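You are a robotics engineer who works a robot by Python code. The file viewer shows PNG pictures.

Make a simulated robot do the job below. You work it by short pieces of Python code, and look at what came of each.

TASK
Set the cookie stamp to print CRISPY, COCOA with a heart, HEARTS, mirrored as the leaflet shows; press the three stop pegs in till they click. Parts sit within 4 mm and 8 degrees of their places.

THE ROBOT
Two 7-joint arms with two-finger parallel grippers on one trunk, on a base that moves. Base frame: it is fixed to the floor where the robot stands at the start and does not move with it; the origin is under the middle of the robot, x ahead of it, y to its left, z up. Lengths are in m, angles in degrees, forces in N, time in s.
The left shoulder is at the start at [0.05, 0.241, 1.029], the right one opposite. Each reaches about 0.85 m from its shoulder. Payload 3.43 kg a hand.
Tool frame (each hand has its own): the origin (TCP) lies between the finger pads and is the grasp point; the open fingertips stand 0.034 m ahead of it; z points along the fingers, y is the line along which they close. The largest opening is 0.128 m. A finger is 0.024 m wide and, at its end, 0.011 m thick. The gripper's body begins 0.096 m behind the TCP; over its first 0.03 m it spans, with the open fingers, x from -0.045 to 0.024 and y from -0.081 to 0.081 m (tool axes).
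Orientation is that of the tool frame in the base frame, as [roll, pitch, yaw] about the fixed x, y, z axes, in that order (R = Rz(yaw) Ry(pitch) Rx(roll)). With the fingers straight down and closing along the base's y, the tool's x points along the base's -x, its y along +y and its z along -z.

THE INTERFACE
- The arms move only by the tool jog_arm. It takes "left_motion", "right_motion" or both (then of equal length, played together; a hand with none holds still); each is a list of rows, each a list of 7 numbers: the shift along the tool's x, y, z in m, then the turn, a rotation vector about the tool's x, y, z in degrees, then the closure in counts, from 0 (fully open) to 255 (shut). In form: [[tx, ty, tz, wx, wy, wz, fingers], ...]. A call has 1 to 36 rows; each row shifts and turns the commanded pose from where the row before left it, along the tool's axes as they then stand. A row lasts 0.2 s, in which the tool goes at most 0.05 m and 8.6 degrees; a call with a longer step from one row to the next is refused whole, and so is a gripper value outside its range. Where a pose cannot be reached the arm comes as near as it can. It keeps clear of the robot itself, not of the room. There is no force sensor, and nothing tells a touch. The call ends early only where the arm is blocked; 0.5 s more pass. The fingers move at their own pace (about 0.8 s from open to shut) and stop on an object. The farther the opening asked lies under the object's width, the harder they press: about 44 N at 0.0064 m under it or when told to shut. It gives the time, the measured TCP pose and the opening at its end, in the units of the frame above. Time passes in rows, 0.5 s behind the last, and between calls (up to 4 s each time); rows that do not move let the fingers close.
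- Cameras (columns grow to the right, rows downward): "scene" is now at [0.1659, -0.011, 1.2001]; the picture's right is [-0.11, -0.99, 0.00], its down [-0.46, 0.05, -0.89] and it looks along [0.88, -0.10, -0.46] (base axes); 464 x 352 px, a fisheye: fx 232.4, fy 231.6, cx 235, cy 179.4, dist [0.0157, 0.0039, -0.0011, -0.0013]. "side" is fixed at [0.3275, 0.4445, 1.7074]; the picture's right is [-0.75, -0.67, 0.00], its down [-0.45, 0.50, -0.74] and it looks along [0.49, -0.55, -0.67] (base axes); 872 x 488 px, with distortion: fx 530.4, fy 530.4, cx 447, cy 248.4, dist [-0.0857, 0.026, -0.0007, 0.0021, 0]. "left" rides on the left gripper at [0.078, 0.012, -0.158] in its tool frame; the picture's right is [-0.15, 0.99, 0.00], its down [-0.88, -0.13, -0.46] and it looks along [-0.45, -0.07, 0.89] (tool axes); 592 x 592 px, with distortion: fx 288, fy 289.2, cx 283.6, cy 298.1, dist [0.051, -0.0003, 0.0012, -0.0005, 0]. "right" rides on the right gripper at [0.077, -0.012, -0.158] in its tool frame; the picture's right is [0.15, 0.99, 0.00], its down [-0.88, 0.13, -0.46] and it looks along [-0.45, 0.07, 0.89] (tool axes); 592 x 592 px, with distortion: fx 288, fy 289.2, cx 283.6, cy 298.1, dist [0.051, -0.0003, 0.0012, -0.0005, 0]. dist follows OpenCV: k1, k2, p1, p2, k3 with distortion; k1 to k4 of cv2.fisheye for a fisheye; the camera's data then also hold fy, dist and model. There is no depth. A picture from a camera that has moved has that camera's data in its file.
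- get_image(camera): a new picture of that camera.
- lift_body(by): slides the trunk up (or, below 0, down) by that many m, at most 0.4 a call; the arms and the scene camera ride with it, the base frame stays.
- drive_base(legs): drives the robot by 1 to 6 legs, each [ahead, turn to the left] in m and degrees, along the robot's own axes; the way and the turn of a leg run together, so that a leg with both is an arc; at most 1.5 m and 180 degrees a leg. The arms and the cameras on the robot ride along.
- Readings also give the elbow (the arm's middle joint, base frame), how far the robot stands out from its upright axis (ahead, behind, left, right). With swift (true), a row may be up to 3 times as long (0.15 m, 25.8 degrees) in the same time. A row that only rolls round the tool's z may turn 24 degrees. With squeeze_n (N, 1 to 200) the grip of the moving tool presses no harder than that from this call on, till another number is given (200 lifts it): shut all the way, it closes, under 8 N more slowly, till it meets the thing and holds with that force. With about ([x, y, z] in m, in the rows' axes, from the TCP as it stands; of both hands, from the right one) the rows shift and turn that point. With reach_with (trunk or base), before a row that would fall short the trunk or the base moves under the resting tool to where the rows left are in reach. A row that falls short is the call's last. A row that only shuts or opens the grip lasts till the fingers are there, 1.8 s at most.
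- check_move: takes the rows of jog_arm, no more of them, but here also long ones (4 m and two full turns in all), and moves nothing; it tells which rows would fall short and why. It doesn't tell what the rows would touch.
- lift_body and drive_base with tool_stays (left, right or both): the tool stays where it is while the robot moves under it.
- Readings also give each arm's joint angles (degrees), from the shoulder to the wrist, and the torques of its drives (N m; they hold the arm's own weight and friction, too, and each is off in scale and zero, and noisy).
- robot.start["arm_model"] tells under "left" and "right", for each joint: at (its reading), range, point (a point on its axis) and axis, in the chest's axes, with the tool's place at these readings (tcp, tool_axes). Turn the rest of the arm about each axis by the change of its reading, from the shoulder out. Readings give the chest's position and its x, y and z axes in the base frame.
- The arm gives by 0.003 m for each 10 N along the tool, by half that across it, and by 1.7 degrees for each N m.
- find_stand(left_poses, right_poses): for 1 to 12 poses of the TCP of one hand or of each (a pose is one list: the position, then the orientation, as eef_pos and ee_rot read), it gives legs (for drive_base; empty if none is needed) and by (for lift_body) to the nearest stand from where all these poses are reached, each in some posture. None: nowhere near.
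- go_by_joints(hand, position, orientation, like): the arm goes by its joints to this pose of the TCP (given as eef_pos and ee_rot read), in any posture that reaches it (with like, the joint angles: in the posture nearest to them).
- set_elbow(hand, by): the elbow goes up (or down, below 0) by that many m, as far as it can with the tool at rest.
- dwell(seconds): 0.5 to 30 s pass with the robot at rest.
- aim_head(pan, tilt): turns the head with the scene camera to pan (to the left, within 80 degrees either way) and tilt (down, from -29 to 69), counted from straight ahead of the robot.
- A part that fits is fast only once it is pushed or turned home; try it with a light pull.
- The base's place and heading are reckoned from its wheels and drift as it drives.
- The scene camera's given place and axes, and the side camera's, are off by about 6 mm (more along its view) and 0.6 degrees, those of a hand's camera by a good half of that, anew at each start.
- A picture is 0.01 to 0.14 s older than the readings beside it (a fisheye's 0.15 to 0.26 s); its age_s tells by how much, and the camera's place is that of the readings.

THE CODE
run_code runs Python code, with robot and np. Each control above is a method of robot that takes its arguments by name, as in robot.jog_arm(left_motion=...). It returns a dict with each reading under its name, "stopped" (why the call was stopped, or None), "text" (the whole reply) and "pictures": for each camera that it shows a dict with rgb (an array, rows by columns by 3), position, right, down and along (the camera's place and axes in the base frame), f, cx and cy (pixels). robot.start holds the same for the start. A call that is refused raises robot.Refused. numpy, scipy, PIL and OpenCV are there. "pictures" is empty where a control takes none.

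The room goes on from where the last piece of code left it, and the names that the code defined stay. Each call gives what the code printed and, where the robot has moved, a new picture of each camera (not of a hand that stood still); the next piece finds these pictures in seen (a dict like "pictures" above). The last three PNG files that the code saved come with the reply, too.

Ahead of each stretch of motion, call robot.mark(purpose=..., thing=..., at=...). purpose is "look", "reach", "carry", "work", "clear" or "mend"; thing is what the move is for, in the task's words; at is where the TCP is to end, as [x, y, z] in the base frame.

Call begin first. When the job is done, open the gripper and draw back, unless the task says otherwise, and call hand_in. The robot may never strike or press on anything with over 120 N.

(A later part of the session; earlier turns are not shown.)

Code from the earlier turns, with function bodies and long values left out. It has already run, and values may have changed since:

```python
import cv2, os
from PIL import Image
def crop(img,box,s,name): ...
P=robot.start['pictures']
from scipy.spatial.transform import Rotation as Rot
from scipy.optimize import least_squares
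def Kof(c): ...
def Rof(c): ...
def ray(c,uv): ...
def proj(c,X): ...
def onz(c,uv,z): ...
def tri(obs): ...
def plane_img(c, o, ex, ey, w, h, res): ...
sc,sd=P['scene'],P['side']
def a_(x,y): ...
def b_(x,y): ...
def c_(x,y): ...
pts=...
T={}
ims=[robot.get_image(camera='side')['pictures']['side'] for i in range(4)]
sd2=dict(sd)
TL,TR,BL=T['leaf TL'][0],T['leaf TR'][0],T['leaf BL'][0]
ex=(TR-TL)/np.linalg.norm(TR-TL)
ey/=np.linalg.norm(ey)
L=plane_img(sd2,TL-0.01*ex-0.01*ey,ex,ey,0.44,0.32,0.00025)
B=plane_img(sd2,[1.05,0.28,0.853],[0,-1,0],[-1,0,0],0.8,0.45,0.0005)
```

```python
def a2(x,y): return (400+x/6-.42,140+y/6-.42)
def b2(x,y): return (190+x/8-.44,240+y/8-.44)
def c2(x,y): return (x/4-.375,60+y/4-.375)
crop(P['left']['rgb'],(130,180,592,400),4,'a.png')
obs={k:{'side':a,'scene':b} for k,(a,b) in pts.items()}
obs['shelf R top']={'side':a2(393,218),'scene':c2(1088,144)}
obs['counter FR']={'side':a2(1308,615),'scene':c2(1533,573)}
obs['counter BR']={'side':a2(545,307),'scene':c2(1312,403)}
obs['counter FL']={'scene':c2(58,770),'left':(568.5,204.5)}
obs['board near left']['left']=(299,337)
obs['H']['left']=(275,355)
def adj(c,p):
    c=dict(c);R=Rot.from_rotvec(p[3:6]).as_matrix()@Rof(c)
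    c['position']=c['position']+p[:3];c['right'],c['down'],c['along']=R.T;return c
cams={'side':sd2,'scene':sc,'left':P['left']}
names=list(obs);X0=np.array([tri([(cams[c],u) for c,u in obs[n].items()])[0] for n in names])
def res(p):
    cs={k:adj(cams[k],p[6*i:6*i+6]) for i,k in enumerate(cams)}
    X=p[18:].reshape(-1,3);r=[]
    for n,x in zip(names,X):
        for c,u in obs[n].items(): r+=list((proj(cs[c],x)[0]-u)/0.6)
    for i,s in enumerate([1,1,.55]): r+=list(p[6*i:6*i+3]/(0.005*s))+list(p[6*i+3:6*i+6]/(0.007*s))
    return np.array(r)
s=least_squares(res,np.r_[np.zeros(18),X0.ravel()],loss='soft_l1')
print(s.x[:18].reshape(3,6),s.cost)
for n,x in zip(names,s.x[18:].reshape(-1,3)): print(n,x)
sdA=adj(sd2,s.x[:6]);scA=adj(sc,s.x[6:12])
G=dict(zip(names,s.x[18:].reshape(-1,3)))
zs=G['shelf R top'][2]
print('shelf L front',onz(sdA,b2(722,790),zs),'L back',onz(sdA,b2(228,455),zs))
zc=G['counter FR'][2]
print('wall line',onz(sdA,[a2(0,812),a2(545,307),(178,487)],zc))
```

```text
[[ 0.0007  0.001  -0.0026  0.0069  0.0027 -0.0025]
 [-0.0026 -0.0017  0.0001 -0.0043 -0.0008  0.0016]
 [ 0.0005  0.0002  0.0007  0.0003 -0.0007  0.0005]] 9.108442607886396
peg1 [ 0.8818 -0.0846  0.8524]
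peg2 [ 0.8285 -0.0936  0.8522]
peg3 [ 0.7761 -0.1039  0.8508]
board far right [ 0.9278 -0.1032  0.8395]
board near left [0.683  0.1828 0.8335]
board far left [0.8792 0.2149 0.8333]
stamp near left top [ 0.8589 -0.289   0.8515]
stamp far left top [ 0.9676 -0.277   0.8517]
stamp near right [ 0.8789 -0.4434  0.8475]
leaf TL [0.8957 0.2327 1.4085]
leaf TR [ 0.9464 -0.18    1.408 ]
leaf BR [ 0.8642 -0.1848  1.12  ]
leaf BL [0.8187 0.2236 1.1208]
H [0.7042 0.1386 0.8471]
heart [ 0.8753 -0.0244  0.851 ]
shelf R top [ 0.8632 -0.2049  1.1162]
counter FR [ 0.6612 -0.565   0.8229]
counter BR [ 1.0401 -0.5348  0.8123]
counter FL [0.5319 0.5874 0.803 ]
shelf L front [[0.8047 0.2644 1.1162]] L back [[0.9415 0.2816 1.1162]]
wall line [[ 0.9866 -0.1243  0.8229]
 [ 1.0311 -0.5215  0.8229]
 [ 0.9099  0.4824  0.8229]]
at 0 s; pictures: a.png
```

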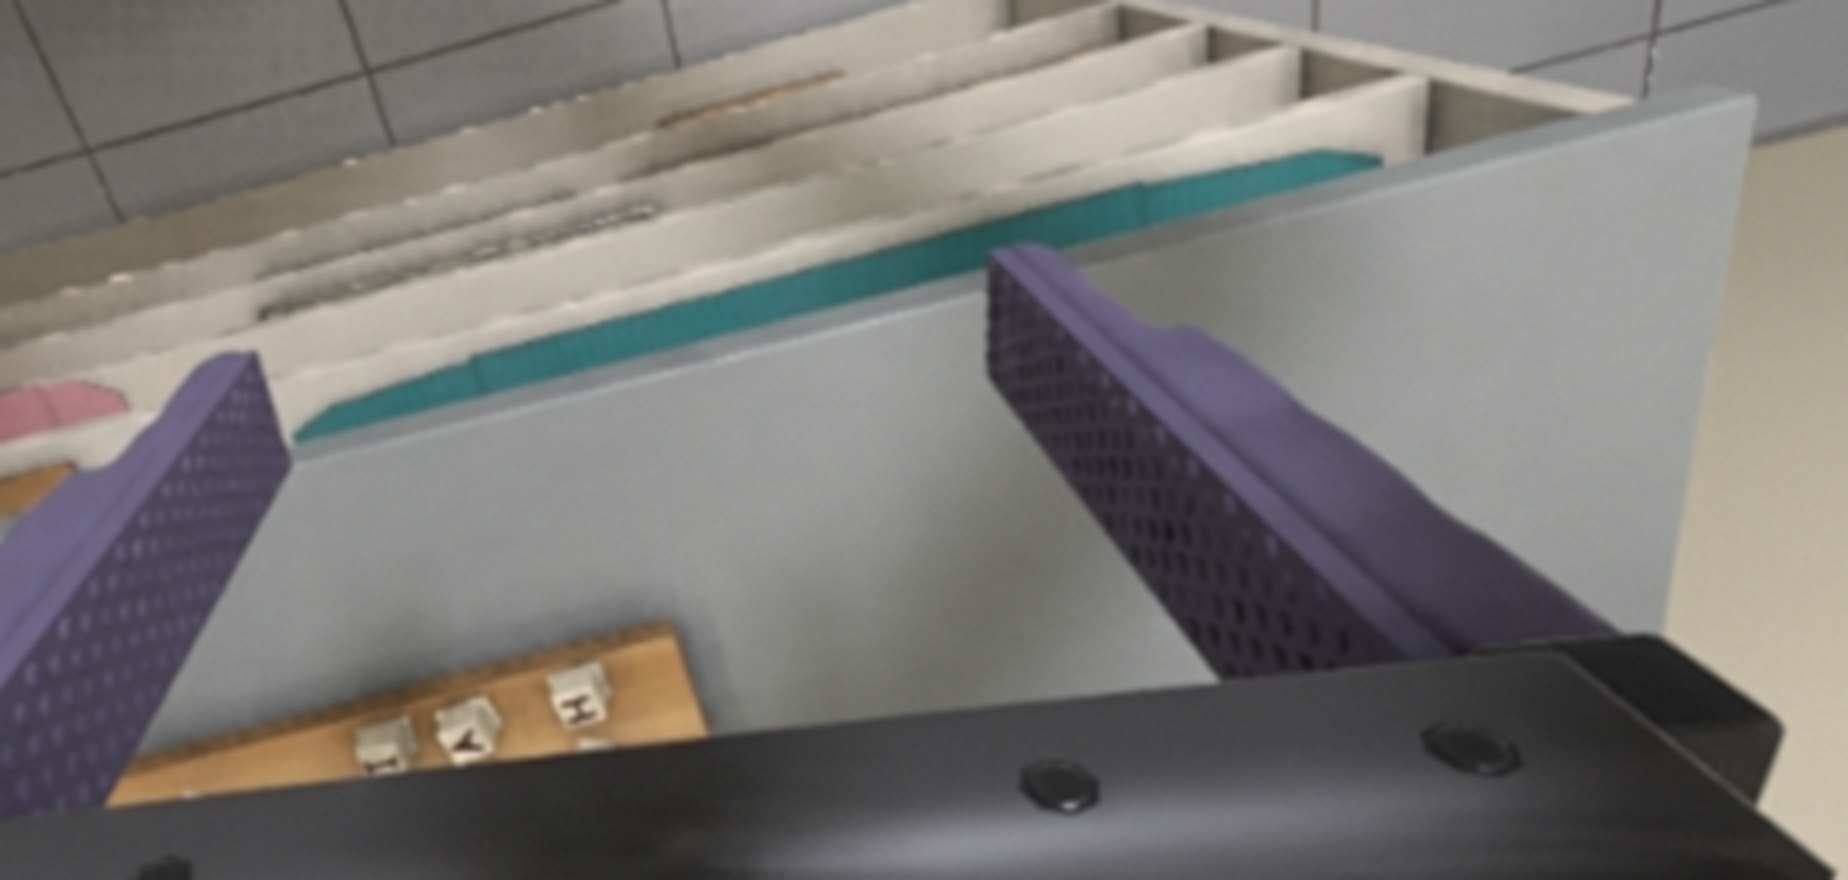

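```python
B=plane_img(sdA,[0.93,0.22,0.850],[0,-1,0],[-1,0,0],0.36,0.26,0.0002)
Image.fromarray(B).save('a.png')
B=plane_img(P['left'],[0.76,0.2,0.850],[0,-1,0],[-1,0,0],0.2,0.1,0.0002)
Image.fromarray(B).save('b.png')
print(robot.start['text'])
help(robot.jog_arm)
print([m for m in dir(robot) if not m.startswith('_')])
```

```text
t: 0.0
left_eef_pos: [0.4711, 0.1874, 1.0843]
left_ee_rot: [-180.0, 0.0, -180.0]
left_finger_gap: 0.1281
left_joint angles: [124.1, 29.6, -89.0, 72.4, 114.5, -115.2, 48.6]
left_joint torques: [12.53, -1.23, 5.99, -2.36, -0.12, 0.13, 0.02]
left_elbow: [0.2803, 0.3757, 1.1874]
right_eef_pos: [0.3911, -0.2035, 1.1276]
right_ee_rot: [-180.0, 0.0, 179.9]
right_finger_gap: 0.1278
right_joint angles: [139.2, 36.6, -97.1, 84.3, -51.1, 115.2, -125.8]
right_joint torques: [10.67, -1.5, 5.13, -3.7, 0.0, 0.03, 0.08]
right_elbow: [0.2215, -0.4112, 1.2265]
trunk travel left (down, up): [-0.2, 0.201]
robot x, y, heading: [0.0012, -0.0009, 0.3]
stands out: [0.52, 0.28, 0.44, 0.476]
chest position: [0.0003, 0.0002, 1.0289]
chest axes: [[1.0, 0.0, 0.0], [0.0, 1.0, 0.0], [0.0, 0.0, 1.0]]
head pan, tilt: [-6.5, 27.7]
Help on function call in module __main__:

call(**given)

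['Refused', 'start']
at 0 s; pictures: a.png, b.png
```

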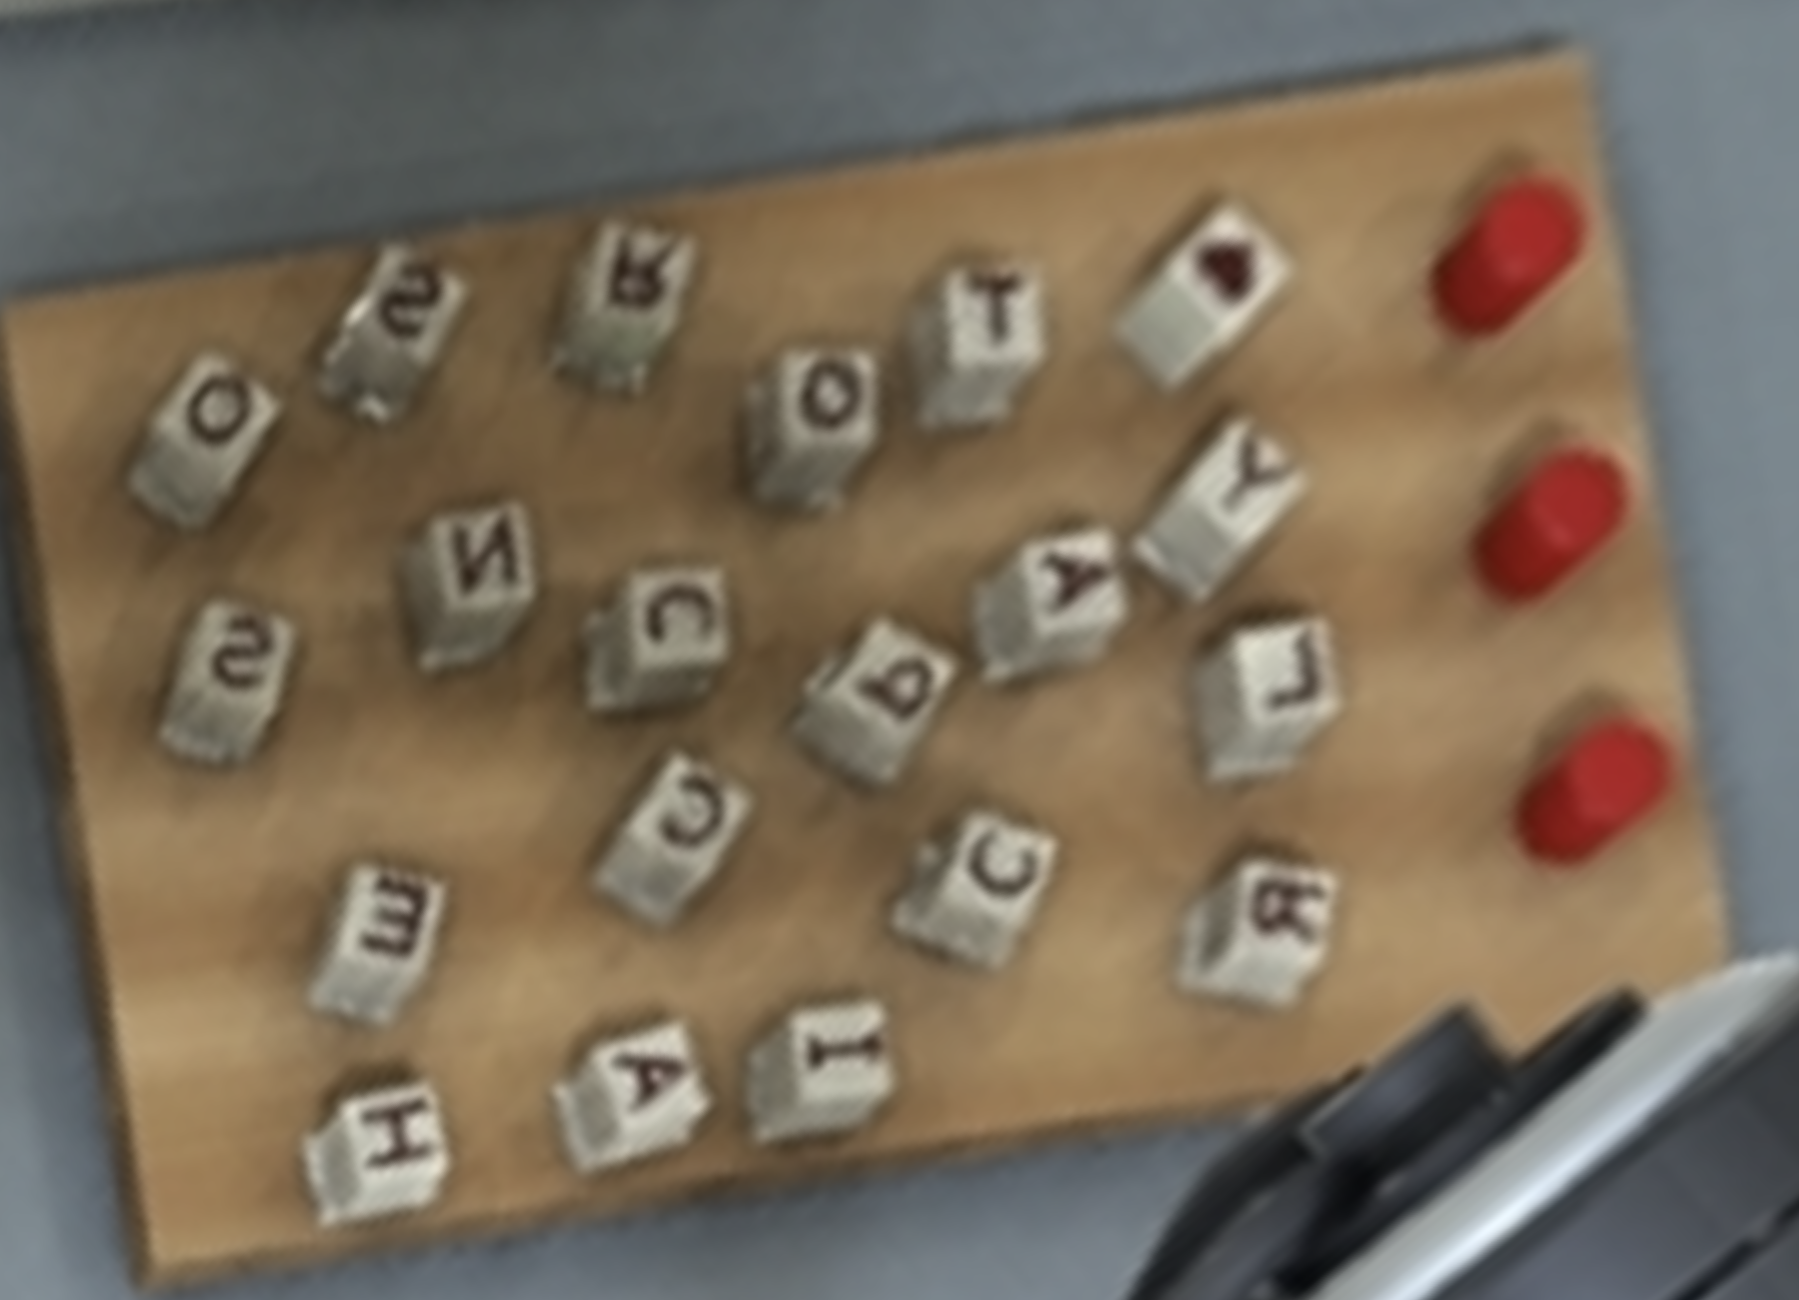

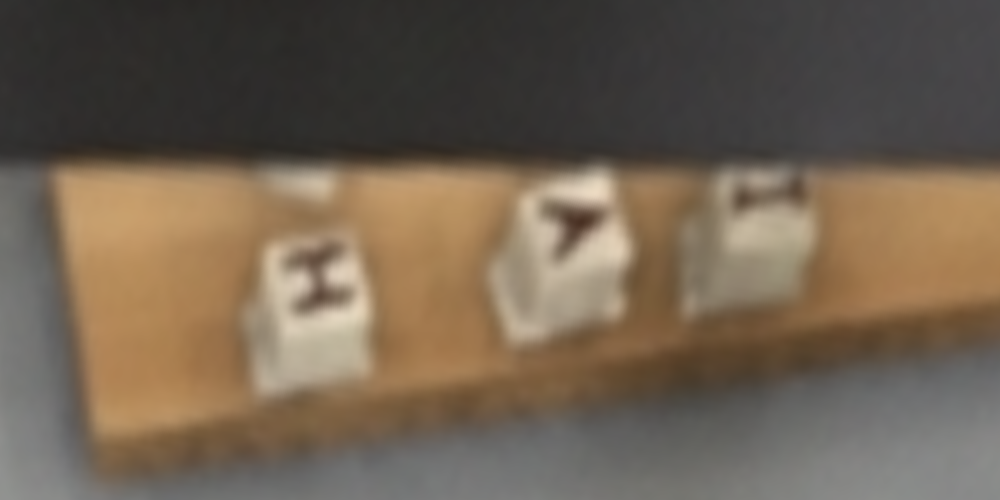

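```python
print('wheels',onz(P['right'],[(322,105),(415,120),(455,100),(300,100)],0.05),onz(P['left'],[(120,75),(240,55)],0.05))
print('cabinet foot',onz(P['right'],[(186,229),(452,233)],0.0),onz(P['left'],[(381,174)],0.0))
print('right wall foot',onz(P['right'],[(178,190),(150,5),(184,210)],0.0))
print('counter edge',onz(P['right'],[(160,328),(360,329),(590,332)],0.82))
crop(sd2['rgb'],(640,110,872,360),5,'a.png')
crop(sd2['rgb'],(420,290,620,488),5,'b.png')
crop(P['right']['rgb'],(250,0,592,150),4,'c.png')
AM=robot.start['arm_model']
def fk(side,q,full=False):
    m=AM[side];R=np.eye(3);t=np.zeros(3);ps=[];ax=[]
    for i in range(7):
        a=np.array(m['axis'][i],float);a/=np.linalg.norm(a);p=np.array(m['point'][i])
        ps.append(R@p+t);ax.append(R@a)
        Ri=Rot.from_rotvec(a*np.radians(q[i]-m['at'][i])).as_matrix()
        t=R@(p-Ri@p)+t;R=R@Ri
    tcp=R@np.array(m['tcp'])+t;Rt=R@np.array(m['tool_axes']).T
    return (tcp,Rt,np.array(ps),np.array(ax)) if full else (tcp,Rt)
print(fk('right',[0]*7,True)); print(fk('left',[0]*7,True))
```

```text
wheels [[ 0.1614 -0.0998  0.05  ]
 [ 0.1597  0.2399  0.05  ]
 [ 0.0879  0.354   0.05  ]
 [ 0.1585 -0.1792  0.05  ]] [[ 0.1218 -0.2967  0.05  ]
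 [ 0.1233  0.0987  0.05  ]]
cabinet foot [[ 0.6869 -0.5968  0.    ]
 [ 0.5343  0.5715  0.    ]] [[0.541  0.5644 0.    ]]
right wall foot [[ 0.5288 -0.627   0.    ]
 [-0.0094 -0.6922  0.    ]
 [ 0.6061 -0.6041  0.    ]]
counter edge [[ 0.6446 -0.4028  0.82  ]
 [ 0.5916 -0.026   0.82  ]
 [ 0.5334  0.385   0.82  ]]
(array([ 0.05  , -0.2411, -0.8459]), array([[-1.    ,  0.0002,  0.    ],
       [ 0.0002,  1.    ,  0.    ],
       [-0.0001,  0.    , -1.    ]]), array([[ 0.05  , -0.1768,  0.    ],
       [ 0.05  , -0.2412,  0.    ],
       [ 0.05  , -0.2411, -0.093 ],
       [ 0.07  , -0.2411, -0.31  ],
       [ 0.05  , -0.2411, -0.4059],
       [ 0.05  , -0.2412, -0.6099],
       [ 0.05  , -0.2411, -0.6649]]), array([[ 0.    , -1.    ,  0.    ],
       [-1.    ,  0.    , -0.    ],
       [ 0.0001, -0.    , -1.    ],
       [-0.    , -1.    ,  0.    ],
       [ 0.0001,  0.    , -1.    ],
       [-0.0001, -1.    ,  0.    ],
       [ 0.    ,  0.    , -1.    ]]))
(array([ 0.0501,  0.2412, -0.846 ]), array([[-1.    , -0.0001, -0.0001],
       [-0.0001,  1.    ,  0.0001],
       [ 0.0001,  0.0001, -1.    ]]), array([[ 0.05  ,  0.1767,  0.    ],
       [ 0.05  ,  0.2411,  0.    ],
       [ 0.05  ,  0.2412, -0.093 ],
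       [ 0.07  ,  0.2412, -0.31  ],
       [ 0.05  ,  0.2412, -0.406 ],
       [ 0.0501,  0.2412, -0.61  ],
       [ 0.0501,  0.2412, -0.665 ]]), array([[ 0.    , -1.    ,  0.    ],
       [ 1.    ,  0.    , -0.0001],
       [ 0.0001, -0.0001,  1.    ],
       [ 0.    , -1.    , -0.0001],
       [ 0.0001, -0.0001,  1.    ],
       [ 0.0001, -1.    , -0.0001],
       [ 0.0001, -0.0001,  1.    ]]))
at 0 s; pictures: a.png, b.png, c.png
```

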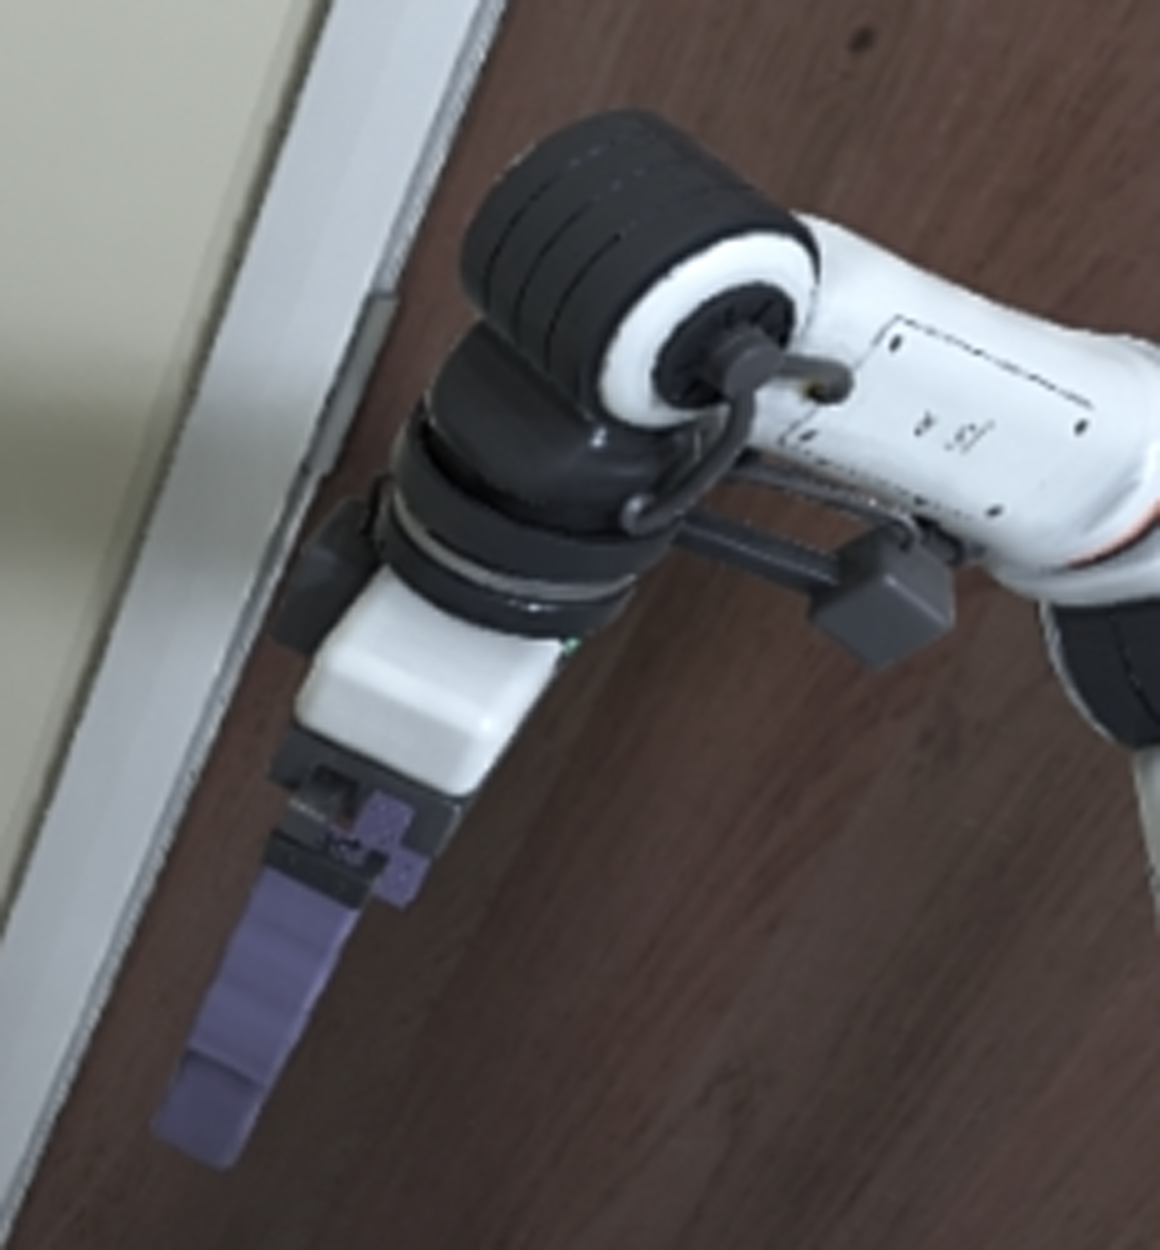

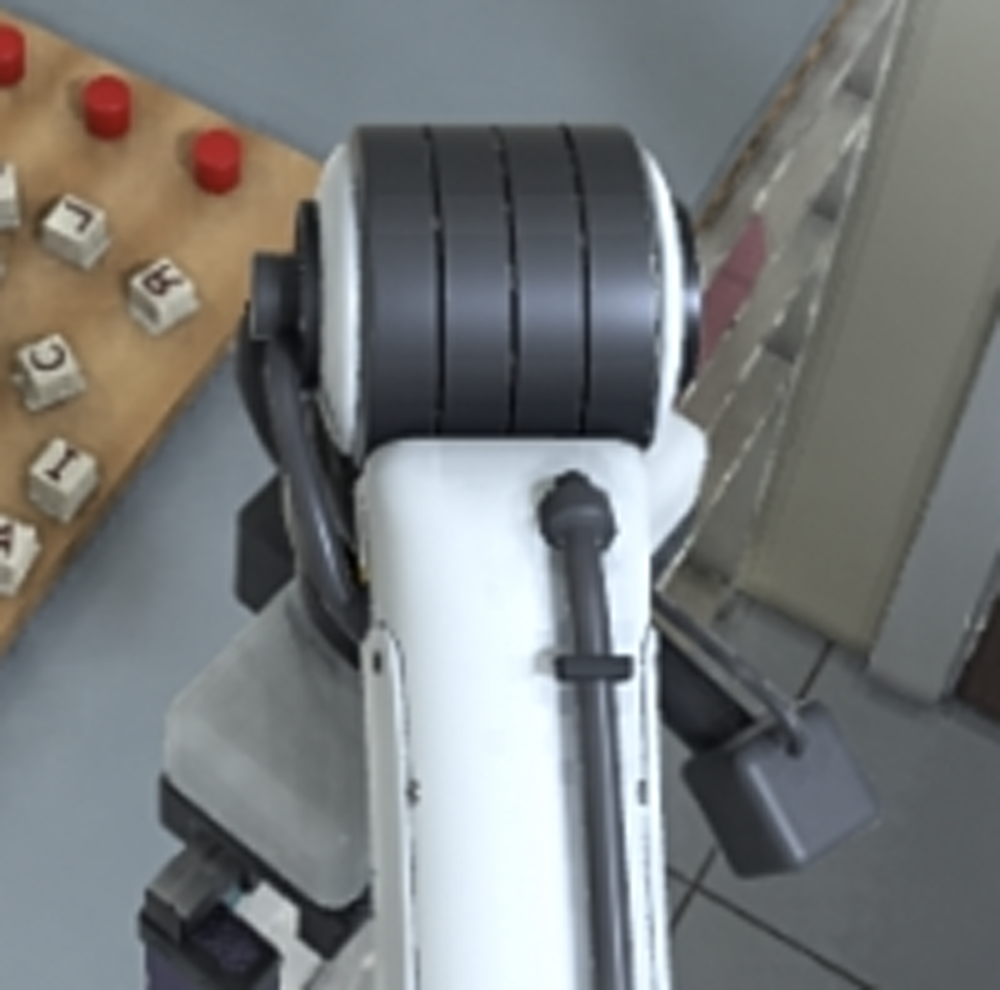

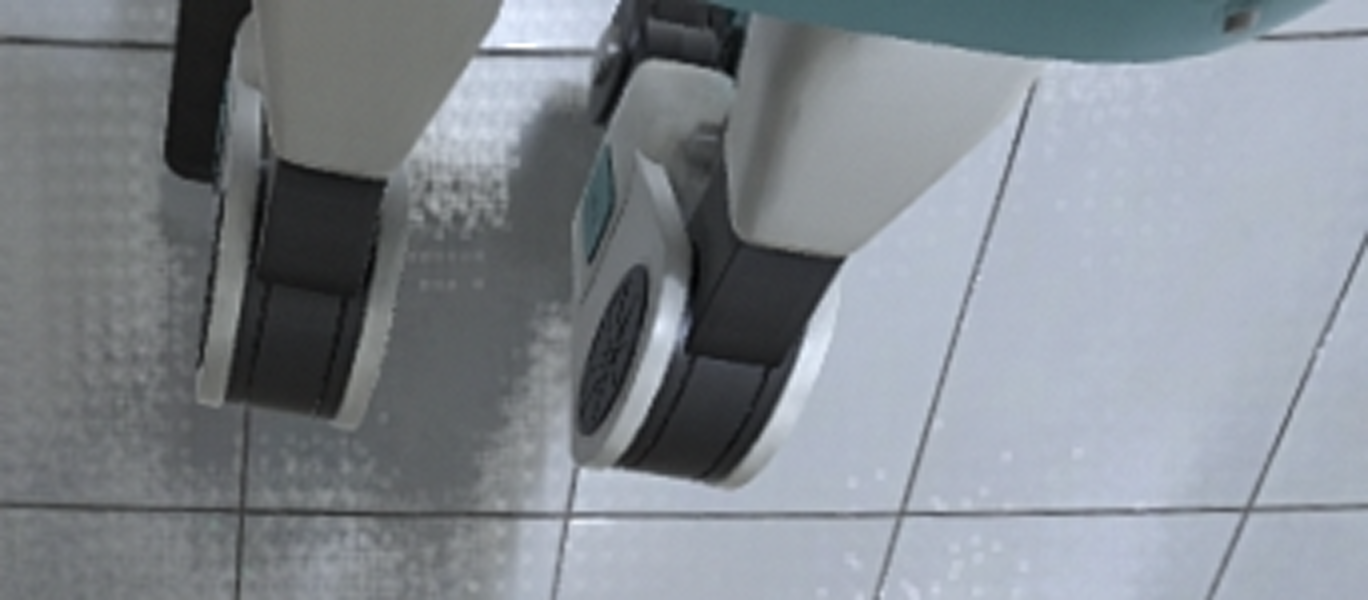

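```python
print(tri([(P['right'],(322,105)),(P['left'],(120,75))]),tri([(P['right'],(415,120)),(P['left'],(240,55))]))
PSI=np.radians(6.9)
nU=np.array([np.cos(PSI),np.sin(PSI),0]);nV=np.array([-np.sin(PSI),np.cos(PSI),0]);EZ=np.array([0,0,1.])
def Rz(a): return Rot.from_euler('z',a,degrees=True).as_matrix()
def toolR(phi,th):
    # letter-up direction phi (deg, base), hand leaning th toward letter-down, camera on the upper side
    t=np.radians(th)
    z=np.array([np.sin(t),0,-np.cos(t)]);x=np.array([np.cos(t),0,np.sin(t)]);y=np.cross(z,x)
    return Rz(phi)@np.array([x,y,z]).T
def r2b(x,y): return np.array([0.93-y*0.0002,0.22-x*0.0002,0.85])
tiles0={'O1':((220,410),-40),'S1':((408,300),-28),'R1':((640,278),-15),'O2':((832,395),-3),'T':((995,303),5),'heart':((1228,265),48),'Y':((1250,472),-42),
'A1':((1075,580),-75),'C1':((678,617),95),'S2':((243,652),-17),'P':((897,680),-125),'C2':((695,808),-40),'C3':((1003,862),60),'R2':((1290,908),75),'E':((397,912),-18),'H':((395,1132),-80),'A2':((650,1075),-70),'I':((845,1045),-85)}
for k,(p,a) in tiles0.items():
    X=r2b(*p);print(k,round(X@nU,3),round(X@nV,3),a-7)
# fast FK
Z0=fk('right',[0]*7,True)
def rod(a,t):
    K=np.array([[0,-a[2],a[1]],[a[2],0,-a[0]],[-a[1],a[0],0]]);return np.eye(3)+np.sin(t)*K+(1-np.cos(t))*K@K
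ZZ={s:fk(s,[0]*7,True) for s in ('left','right')}
def fk2(q,side='right'):
    tcp,Rt,ps,ax=ZZ[side];R=np.eye(3);t=np.zeros(3);Ps=np.zeros((7,3));As=np.zeros((7,3))
    for i in range(7):
        Ps[i]=R@ps[i]+t;As[i]=R@ax[i];Ri=rod(ax[i],q[i]);t=R@(ps[i]-Ri@ps[i])+t;R=R@Ri
    return R@tcp+t,R@Rt,Ps,As
LIM=np.radians(np.array(AM['right']['range']))
def ik(p,R,q0,side='right',marg=3,it=60):
    q=q0.copy();lo=LIM[:,0]+np.radians(marg);hi=LIM[:,1]-np.radians(marg)
    for _ in range(it):
        t,Rt,Ps,As=fk2(q,side)
        e=np.r_[p-t,0.25*Rot.from_matrix(R@Rt.T).as_rotvec()]
        if np.linalg.norm(e)<2e-4: return q,True
        J=np.r_[np.cross(As,t-Ps).T,0.25*As.T];free=np.ones(7,bool)
        for _ in range(3):
            Jf=J*free;dq=Jf.T@np.linalg.solve(Jf@Jf.T+2e-4*np.eye(6),e)
            bad=((q<=lo)&(dq<0))|((q>=hi)&(dq>0))
            if not bad.any(): break
            free&=~bad
        m=np.abs(dq).max()
        q=np.clip(q+dq*min(1,0.4/max(m,1e-9)),lo,hi)
    return q,False
ROOM=dict(wall=0.965,shelf_u=0.829,shelf_z=1.098,shelf_v=(-0.31,0.17),right=-0.645,top=0.835)
HAND=[(x,y,z,0.006) for x in(-0.04,0.019) for y in(-0.072,0,0.072) for z in(-0.101,-0.145)]+[(0,0,-0.18,0.046),(0,0,-0.236,0.055),(0.084,-0.012,-0.172,0.026),(0.05,-0.006,-0.18,0.015),(-0.045,0,-0.16,0.02)]
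HAND=np.array(HAND)
def clear_pts(X,r):
    u=X@nU;v=X@nV;z=X[:,2]
    du=np.maximum(ROOM['shelf_u']-u,0);dz=np.maximum(ROOM['shelf_z']-z,0);dv=np.maximum(np.maximum(ROOM['shelf_v'][0]-v,v-ROOM['shelf_v'][1]),0)
    d=np.c_[ROOM['wall']-u,np.sqrt(du**2+dz**2+dv**2),v-ROOM['right'],np.where(u>0.55,z-0.852,1)]-np.array(r).reshape(-1,1)
    return d.min(0)
def hand_clear(p,R): return clear_pts(p+HAND[:,:3]@R.T,HAND[:,3])
def tcp_for(X,R,th,depth=0.008):
    # X: tile top centre; lowest finger corner is depth under it
    t=np.radians(th);corner=np.array([-0.012,0,0.034])
    return X-depth*EZ-R@corner
for k,(p,a) in tiles0.items():
    X=r2b(*p);s=''
    for aa in ([a,a+180] if k[0] in 'OSHI' else [a]):
        for th in (20,30,40,50,60):
            R=toolR(aa,th);pp=tcp_for(X,R,th)
            s+=' %4d'%(1000*min(hand_clear(pp,R).min(),hand_clear(pp+0.022*EZ,R).min()))
        s+=' |'
    print('%6s'%k,s)
```

```text
(array([ 0.2095, -0.1362,  0.4368]), [0.0010644872019009747, 0.0010644872019010185]) (array([0.1968, 0.1245, 0.3644]), [0.0016847621566903287, 0.0016847621566903768])
O1 0.863 0.073 -47
S1 0.88 0.033 -35
R1 0.879 -0.014 -22
O2 0.851 -0.049 -10
T 0.866 -0.084 -2
heart 0.868 -0.131 41
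Y 0.826 -0.13 -49
A1 0.809 -0.093 -82
C1 0.811 -0.013 88
S2 0.814 0.074 -24
P 0.793 -0.055 -132
C2 0.773 -0.012 -47
C3 0.754 -0.072 53
R2 0.738 -0.128 68
E 0.759 0.05 -25
H 0.715 0.055 -87
A2 0.721 0.003 -77
I 0.722 -0.036 -92
    O1   -33  -18  -11   10   27 |  -55  -55  -65  -89 -108 |
    S1   -39  -18  -11    8   27 |  -55  -72 -105 -133 -157 |
    R1   -29  -18  -11   18   27 |
    O2   -18  -18   10   49   27 |  -55  -64 -103 -137 -165 |
     T   -18  -18    0   39   27 |
 heart   -32  -18   -6   24   27 |
     Y   -18  -15    9   37   27 |
    A1   -23  -17   -7    9   27 |
    C1   -34  -32  -24    1   27 |
    S2   -18    2   39   49   27 |  -55  -55  -54  -86 -112 |
     P   -55  -55  -35  -16  -35 |
    C2     9   35   63   49   27 |
    C3    46   70   69   49   27 |
    R2    59   73   69   49   27 |
     E    21   57   69   49   27 |
     H    62   65   69   49   27 |   54   51   51   49   27 |
    A2    65   75   69   49   27 |
     I    49   47   48   49   27 |   54   56   59   49   27 |
at 0 s; pictures: none, as the robot has not moved
```

```python
import time
rng=np.random.default_rng(0)
def uv(u,v,z): return u*nU+v*nV+z*EZ
def chest_of(u,v,h,z): return uv(u,v,z),Rz(6.9+h)
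def arm_clear(q,C,side='right'):
    t,Rt,Ps,As=fk2(q,side);Pw=C[0]+Ps@C[1].T
    X=np.array([Pw[3]+(Pw[5]-Pw[3])*s for s in np.linspace(0,1,6)]+[Pw[1]+(Pw[3]-Pw[1])*s for s in (0.5,0.75)])
    room=clear_pts(X,np.full(len(X),0.052)).min()
    Xc=np.array([Ps[3]+(Ps[5]-Ps[3])*s for s in np.linspace(0,1,6)])
    body=(np.sqrt(np.maximum(Xc[:,0]-0.05,0)**2+np.maximum(np.abs(Xc[:,1])-0.08,0)**2)-0.09-0.05).min()
    return room,body
seeds=[np.radians(x) for x in ([60,30,-30,70,0,30,0],[90,40,-70,70,-50,60,30],[30,20,0,90,0,-30,0],[100,60,-90,60,90,-60,-60],[60,60,-60,80,90,60,90],[40,10,30,60,-90,60,-90],[70,10,-30,50,90,-80,60])]
def best_ik(p,R,C,side='right'):
    pc=C[1].T@(p-C[0]);Rc=C[1].T@R;best=(-1,None)
    for s in seeds:
        q,ok=ik(pc,Rc,s,side,marg=6,it=40)
        if not ok: continue
        mg=np.degrees(np.minimum(q-LIM[:,0],LIM[:,1]-q)).min();rm,bd=arm_clear(q,C)
        sc_=min(mg/30,rm/0.02,bd/0.03)
        if sc_>best[0]: best=(sc_,q)
    return best
tg=[]
for k,(p,a) in tiles0.items():
    if k=='P': continue
    th={'H':30,'A2':30,'I':30,'E':45,'C3':45,'R2':45,'C2':45}.get(k,54)
    if k in('H','I'): a+=180
    R=toolR(a,th);tg.append((k,tcp_for(r2b(*p),R,th),R))
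for k,u,v,th in(('s1',0.905,-0.53,54),('s2',0.905,-0.53,30),('s3',0.84,-0.41,54)):
    R=toolR(7,th);tg.append((k,tcp_for(uv(u,v,0.858),R,th),R))
print(' '*26+' '.join('%5s'%t[0] for t in tg))
t0=time.time()
for st in [(0.30,0.06,0,1.10),(0.30,0.12,0,1.10),(0.30,0.18,0,1.10),(0.30,0.12,0,1.2),(0.30,0.12,0,1.03),(0.27,0.10,20,1.10),(0.27,0.10,20,1.2)]:
    C=chest_of(*st);print('%26s'%str(st)+' '.join('%5.2f'%best_ik(p,R,C)[0] for k,p,R in tg))
print(time.time()-t0)
```

```text
O1    S1    R1    O2     T heart     Y    A1    C1    S2    C2    C3    R2     E     H    A2     I    s1    s2    s3
       (0.3, 0.06, 0, 1.1)-1.00  0.50  0.80  0.87  0.76  1.11  0.56  0.37  1.78  0.47  0.61  0.53  0.84  0.55  1.18  0.66  1.02  2.13  1.82  1.03
       (0.3, 0.12, 0, 1.1) 0.39  0.62  0.84  0.69  0.66  1.26  0.50  0.39  1.60  0.57  0.77  0.62  1.03  0.59  1.08  0.75  1.03  2.04  1.11  1.36
       (0.3, 0.18, 0, 1.1) 0.59  0.63  0.93  0.58  0.64  1.48  0.42  0.25  1.39  0.52  0.44  0.79  1.29  0.53  1.05  0.76  1.12  1.26 -1.00  1.73
       (0.3, 0.12, 0, 1.2) 0.31  0.75  0.88  1.00  0.96  1.55  0.62  0.40  1.75  0.64  0.62  0.87  1.26  0.56  1.22  0.70  1.18  1.69  0.79  1.62
      (0.3, 0.12, 0, 1.03) 0.40  0.62  0.80  0.60  0.57  1.18  0.31  0.21  1.45  0.50  0.65  0.58  1.00  0.62  1.11  0.61  1.06  2.12  1.02  1.29
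      (0.27, 0.1, 20, 1.1) 0.33  0.40  0.58  0.34  0.31  0.95  0.22  0.30  1.53  0.58  0.29  0.33  0.76  0.48  0.70  0.40  0.67  1.55  1.64  1.17
      (0.27, 0.1, 20, 1.2) 0.62  0.64  0.75  0.68  0.65  1.24  0.34  0.30  1.81  0.46  0.29  0.59  1.00  0.50  0.85  0.46  0.83  1.68  1.45  1.29
18.27770161628723
at 0 s; pictures: none, as the robot has not moved
```

```python
from scipy.spatial.transform import Slerp
import pickle
def Reul(e): return Rot.from_euler('xyz',e,degrees=True).as_matrix()
ST={'last':robot.start}
CMD={s:[np.array(robot.start[s+'_eef_pos']),Reul(robot.start[s+'_ee_rot']),0] for s in('left','right')}
LOG=[]
def meas(r=None,s='right'):
    r=r or ST['last'];return np.array(r[s+'_eef_pos']),Reul(r[s+'_ee_rot'])
def rows_from(poses,start):
    p,R=start[0],start[1];rows=[]
    for (p2,R2,g) in poses:
        rows.append([float(x) for x in R.T@(p2-p)]+[float(x) for x in Rot.from_matrix(R.T@R2).as_rotvec(degrees=True)]+[float(g)]);p,R=p2,R2
    return rows
def ease(n):
    s=np.arange(1,n+1)/n;return 0.5*s+0.5*(1-np.cos(np.pi*s))/2
def show(r,s='right'):
    print('t',r['t'],'stopped',r['stopped'],'pos',r[s+'_eef_pos'],'rot',r[s+'_ee_rot'],'gap',r[s+'_finger_gap'],'\n q',r[s+'_joint angles'],'elbow',r[s+'_elbow'],'chest',r['chest position'])
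robot.mark(purpose='reach',thing='letter tiles and cookie stamp',at=[0.45,-0.40,1.01])
r=robot.lift_body(by=0.15,tool_stays='both');ST['last']=r;print(r['text'])
for s in('left','right'): CMD[s][:2]=meas(r,s)
n=28;S=ease(n)
p0,R0=CMD['right'][:2];p1=np.array([0.45,-0.40,1.01])
pr=[(p0+(p1-p0)*s,Rot.from_euler('y',-45*s,degrees=True).as_matrix()@R0@Rz(180*s),0) for s in np.arange(1,n+1)/n]
pl0,Rl0=CMD['left'][:2];pl1=np.array([0.35,0.45,0.97])
pl=[(pl0+(pl1-pl0)*s,Rl0,0) for s in S]
rr=rows_from(pr,CMD['right']);rl=rows_from(pl,CMD['left'])
print(robot.check_move(left_motion=rl,right_motion=rr))
```

```text
t: 2.8
left_eef_pos: [0.4718, 0.187, 1.0827]
left_ee_rot: [-180.0, 0.0, -180.0]
left_finger_gap: 0.1281
left_joint angles: [111.5, 38.8, -94.2, 93.2, 107.3, -98.3, 55.1]
left_joint torques: [12.84, -0.73, 7.02, -1.99, -0.09, 0.02, -0.03]
left_elbow: [0.2851, 0.4195, 1.271]
right_eef_pos: [0.3905, -0.2035, 1.127]
right_ee_rot: [179.9, 0.0, 179.9]
right_finger_gap: 0.1278
right_joint angles: [128.9, 46.7, -103.1, 108.5, -60.2, 96.7, -119.4]
right_joint torques: [11.21, -1.54, 6.19, -3.54, 0.08, 0.12, 0.08]
right_elbow: [0.2294, -0.4534, 1.3158]
trunk travel left (down, up): [-0.35, 0.051]
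robot x, y, heading: [0.0012, -0.0009, 0.3]
stands out: [0.519, 0.28, 0.484, 0.519]
chest position: [-0.0002, 0.0006, 1.1793]
chest axes: [[1.0, 0.0, 0.0001], [0.0, 1.0, 0.0], [-0.0001, 0.0, 1.0]]
head pan, tilt: [-6.5, 27.6]
{'stopped': None, 'text': 'every row is in reach', 'every row is in reach': '', 'pictures': {}}
at 3 s; pictures: scene, side
```

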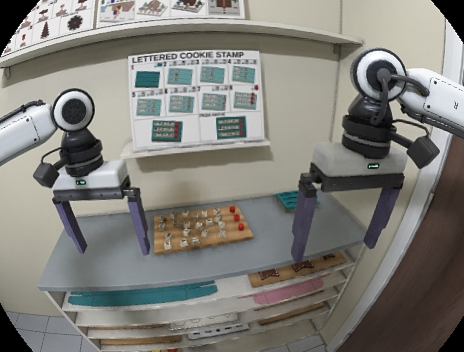

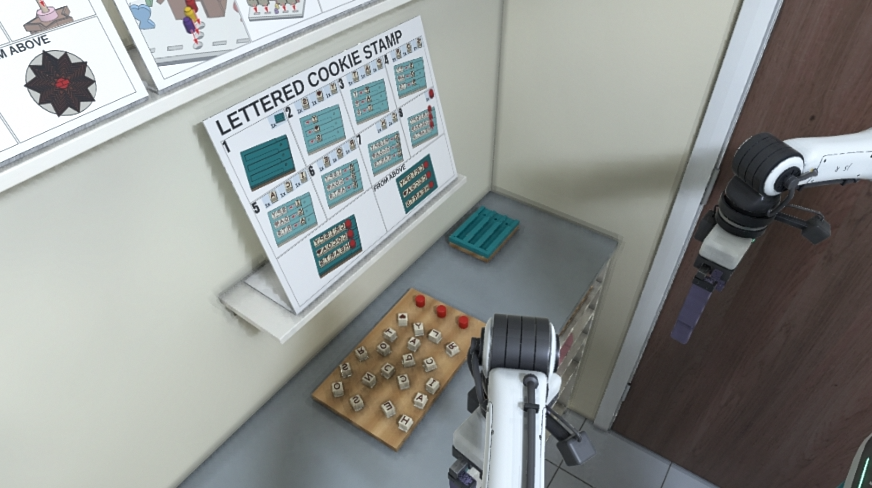

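```python
def arc(st,L,a):
    x,y,h=st;a=np.radians(a);return np.array([x+L/a*(np.sin(h+a)-np.sin(h)),y-L/a*(np.cos(h+a)-np.cos(h)),h+a])
s0=np.array([0.0012,-0.0009,np.radians(0.3)]);goal=uv(0.315,0.13,0)
f=lambda p:arc(arc(s0,p[0],p[1]),p[0],6.6-p[1])[:2]-goal[:2]
L_,a1=least_squares(f,[0.17,40]).x;print(L_,a1)
robot.mark(purpose='reach',thing='letter tiles and cookie stamp',at=[0.71,0.01,1.127])
r=robot.drive_base(legs=[[float(L_),float(a1)],[float(L_),float(6.6-a1)]]);ST['last']=r;print(r['text'])
```

```text
0.17613797012266372 55.1994876051943
t: 8.3
left_eef_pos: [0.733, 0.4252, 1.0835]
left_ee_rot: [180.0, -0.1, -171.9]
left_finger_gap: 0.1281
left_joint angles: [111.5, 38.7, -94.0, 93.1, 107.3, -98.5, 55.1]
left_joint torques: [12.68, -0.84, 6.96, -1.88, -0.13, 0.11, -0.02]
left_elbow: [0.5181, 0.6274, 1.2699]
right_eef_pos: [0.7074, 0.0267, 1.1274]
right_ee_rot: [-180.0, 0.1, -171.9]
right_finger_gap: 0.1278
right_joint angles: [128.8, 46.7, -102.9, 108.3, -60.1, 97.0, -119.5]
right_joint torques: [10.43, -1.99, 6.21, -3.65, 0.01, 0.13, 0.04]
right_elbow: [0.5855, -0.2475, 1.3184]
trunk travel left (down, up): [-0.35, 0.051]
robot x, y, heading: [0.2882, 0.1723, 8.0]
stands out: [0.52, 0.28, 0.483, 0.519]
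chest position: [0.292, 0.1717, 1.1776]
chest axes: [[0.99, 0.1411, 0.0], [-0.1411, 0.99, 0.0], [0.0, 0.0, 1.0]]
head pan, tilt: [-6.5, 27.7]
at 8 s; pictures: scene, right, left, side
```

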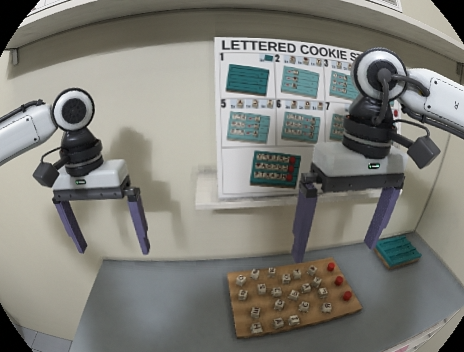

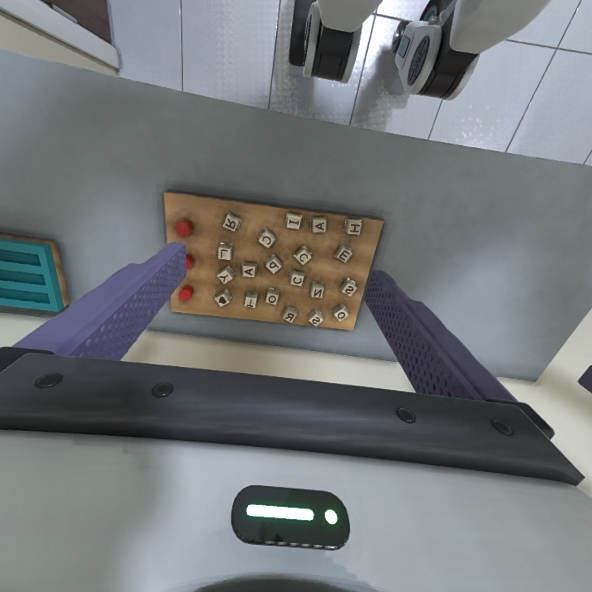

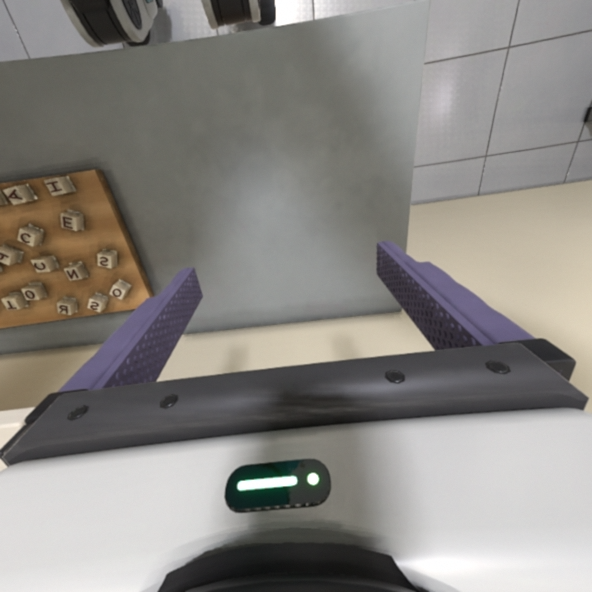

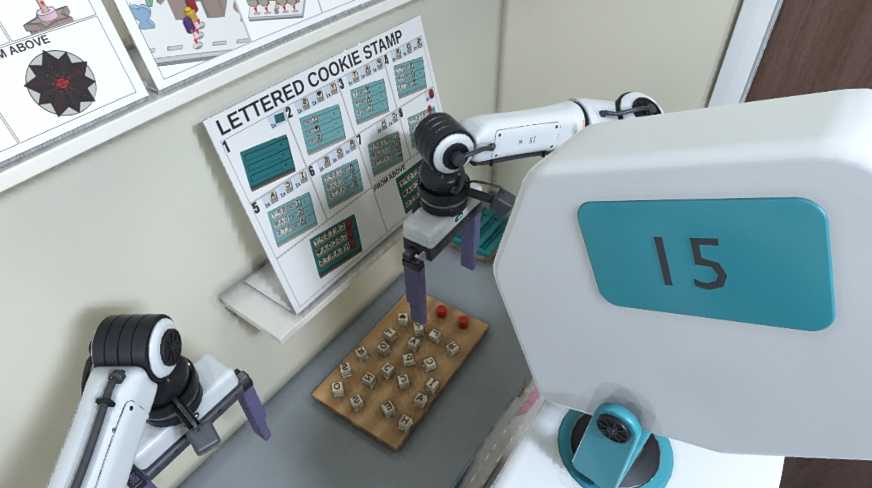

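```python
VIEWS=[]
def snap(cam='right',n=4):
    rs=[robot.get_image(camera=cam) for i in range(n)]
    c=dict(rs[-1]['pictures'][cam]);c['rgb']=np.round(np.mean([x['pictures'][cam]['rgb'].astype(float) for x in rs],0)).astype(np.uint8)
    c['r']={k:v for k,v in rs[-1].items() if k!='pictures'}
    return c
v0=snap();l0=snap('left');s0c=snap('scene');print(v0['r'])
v0['tool']=meas();l0['tool']=meas(s='left');VIEWS.append(v0)
def top(c,u1,v1,z,w,h,res): return plane_img(c,uv(u1,v1,z),-nV,-nU,w,h,res)
Image.fromarray(top(v0,0.92,0.12,0.85,0.35,0.24,0.0002)).save('a.png')
Image.fromarray(top(l0,0.92,0.12,0.85,0.35,0.24,0.0002)).save('b.png')
crop(s0c['rgb'],(190,30,440,220),6,'c.png')
```

```text
{'stopped': None, 'text': 'taken', 'taken': ''}
at 8 s; pictures: a.png, b.png, c.png
```

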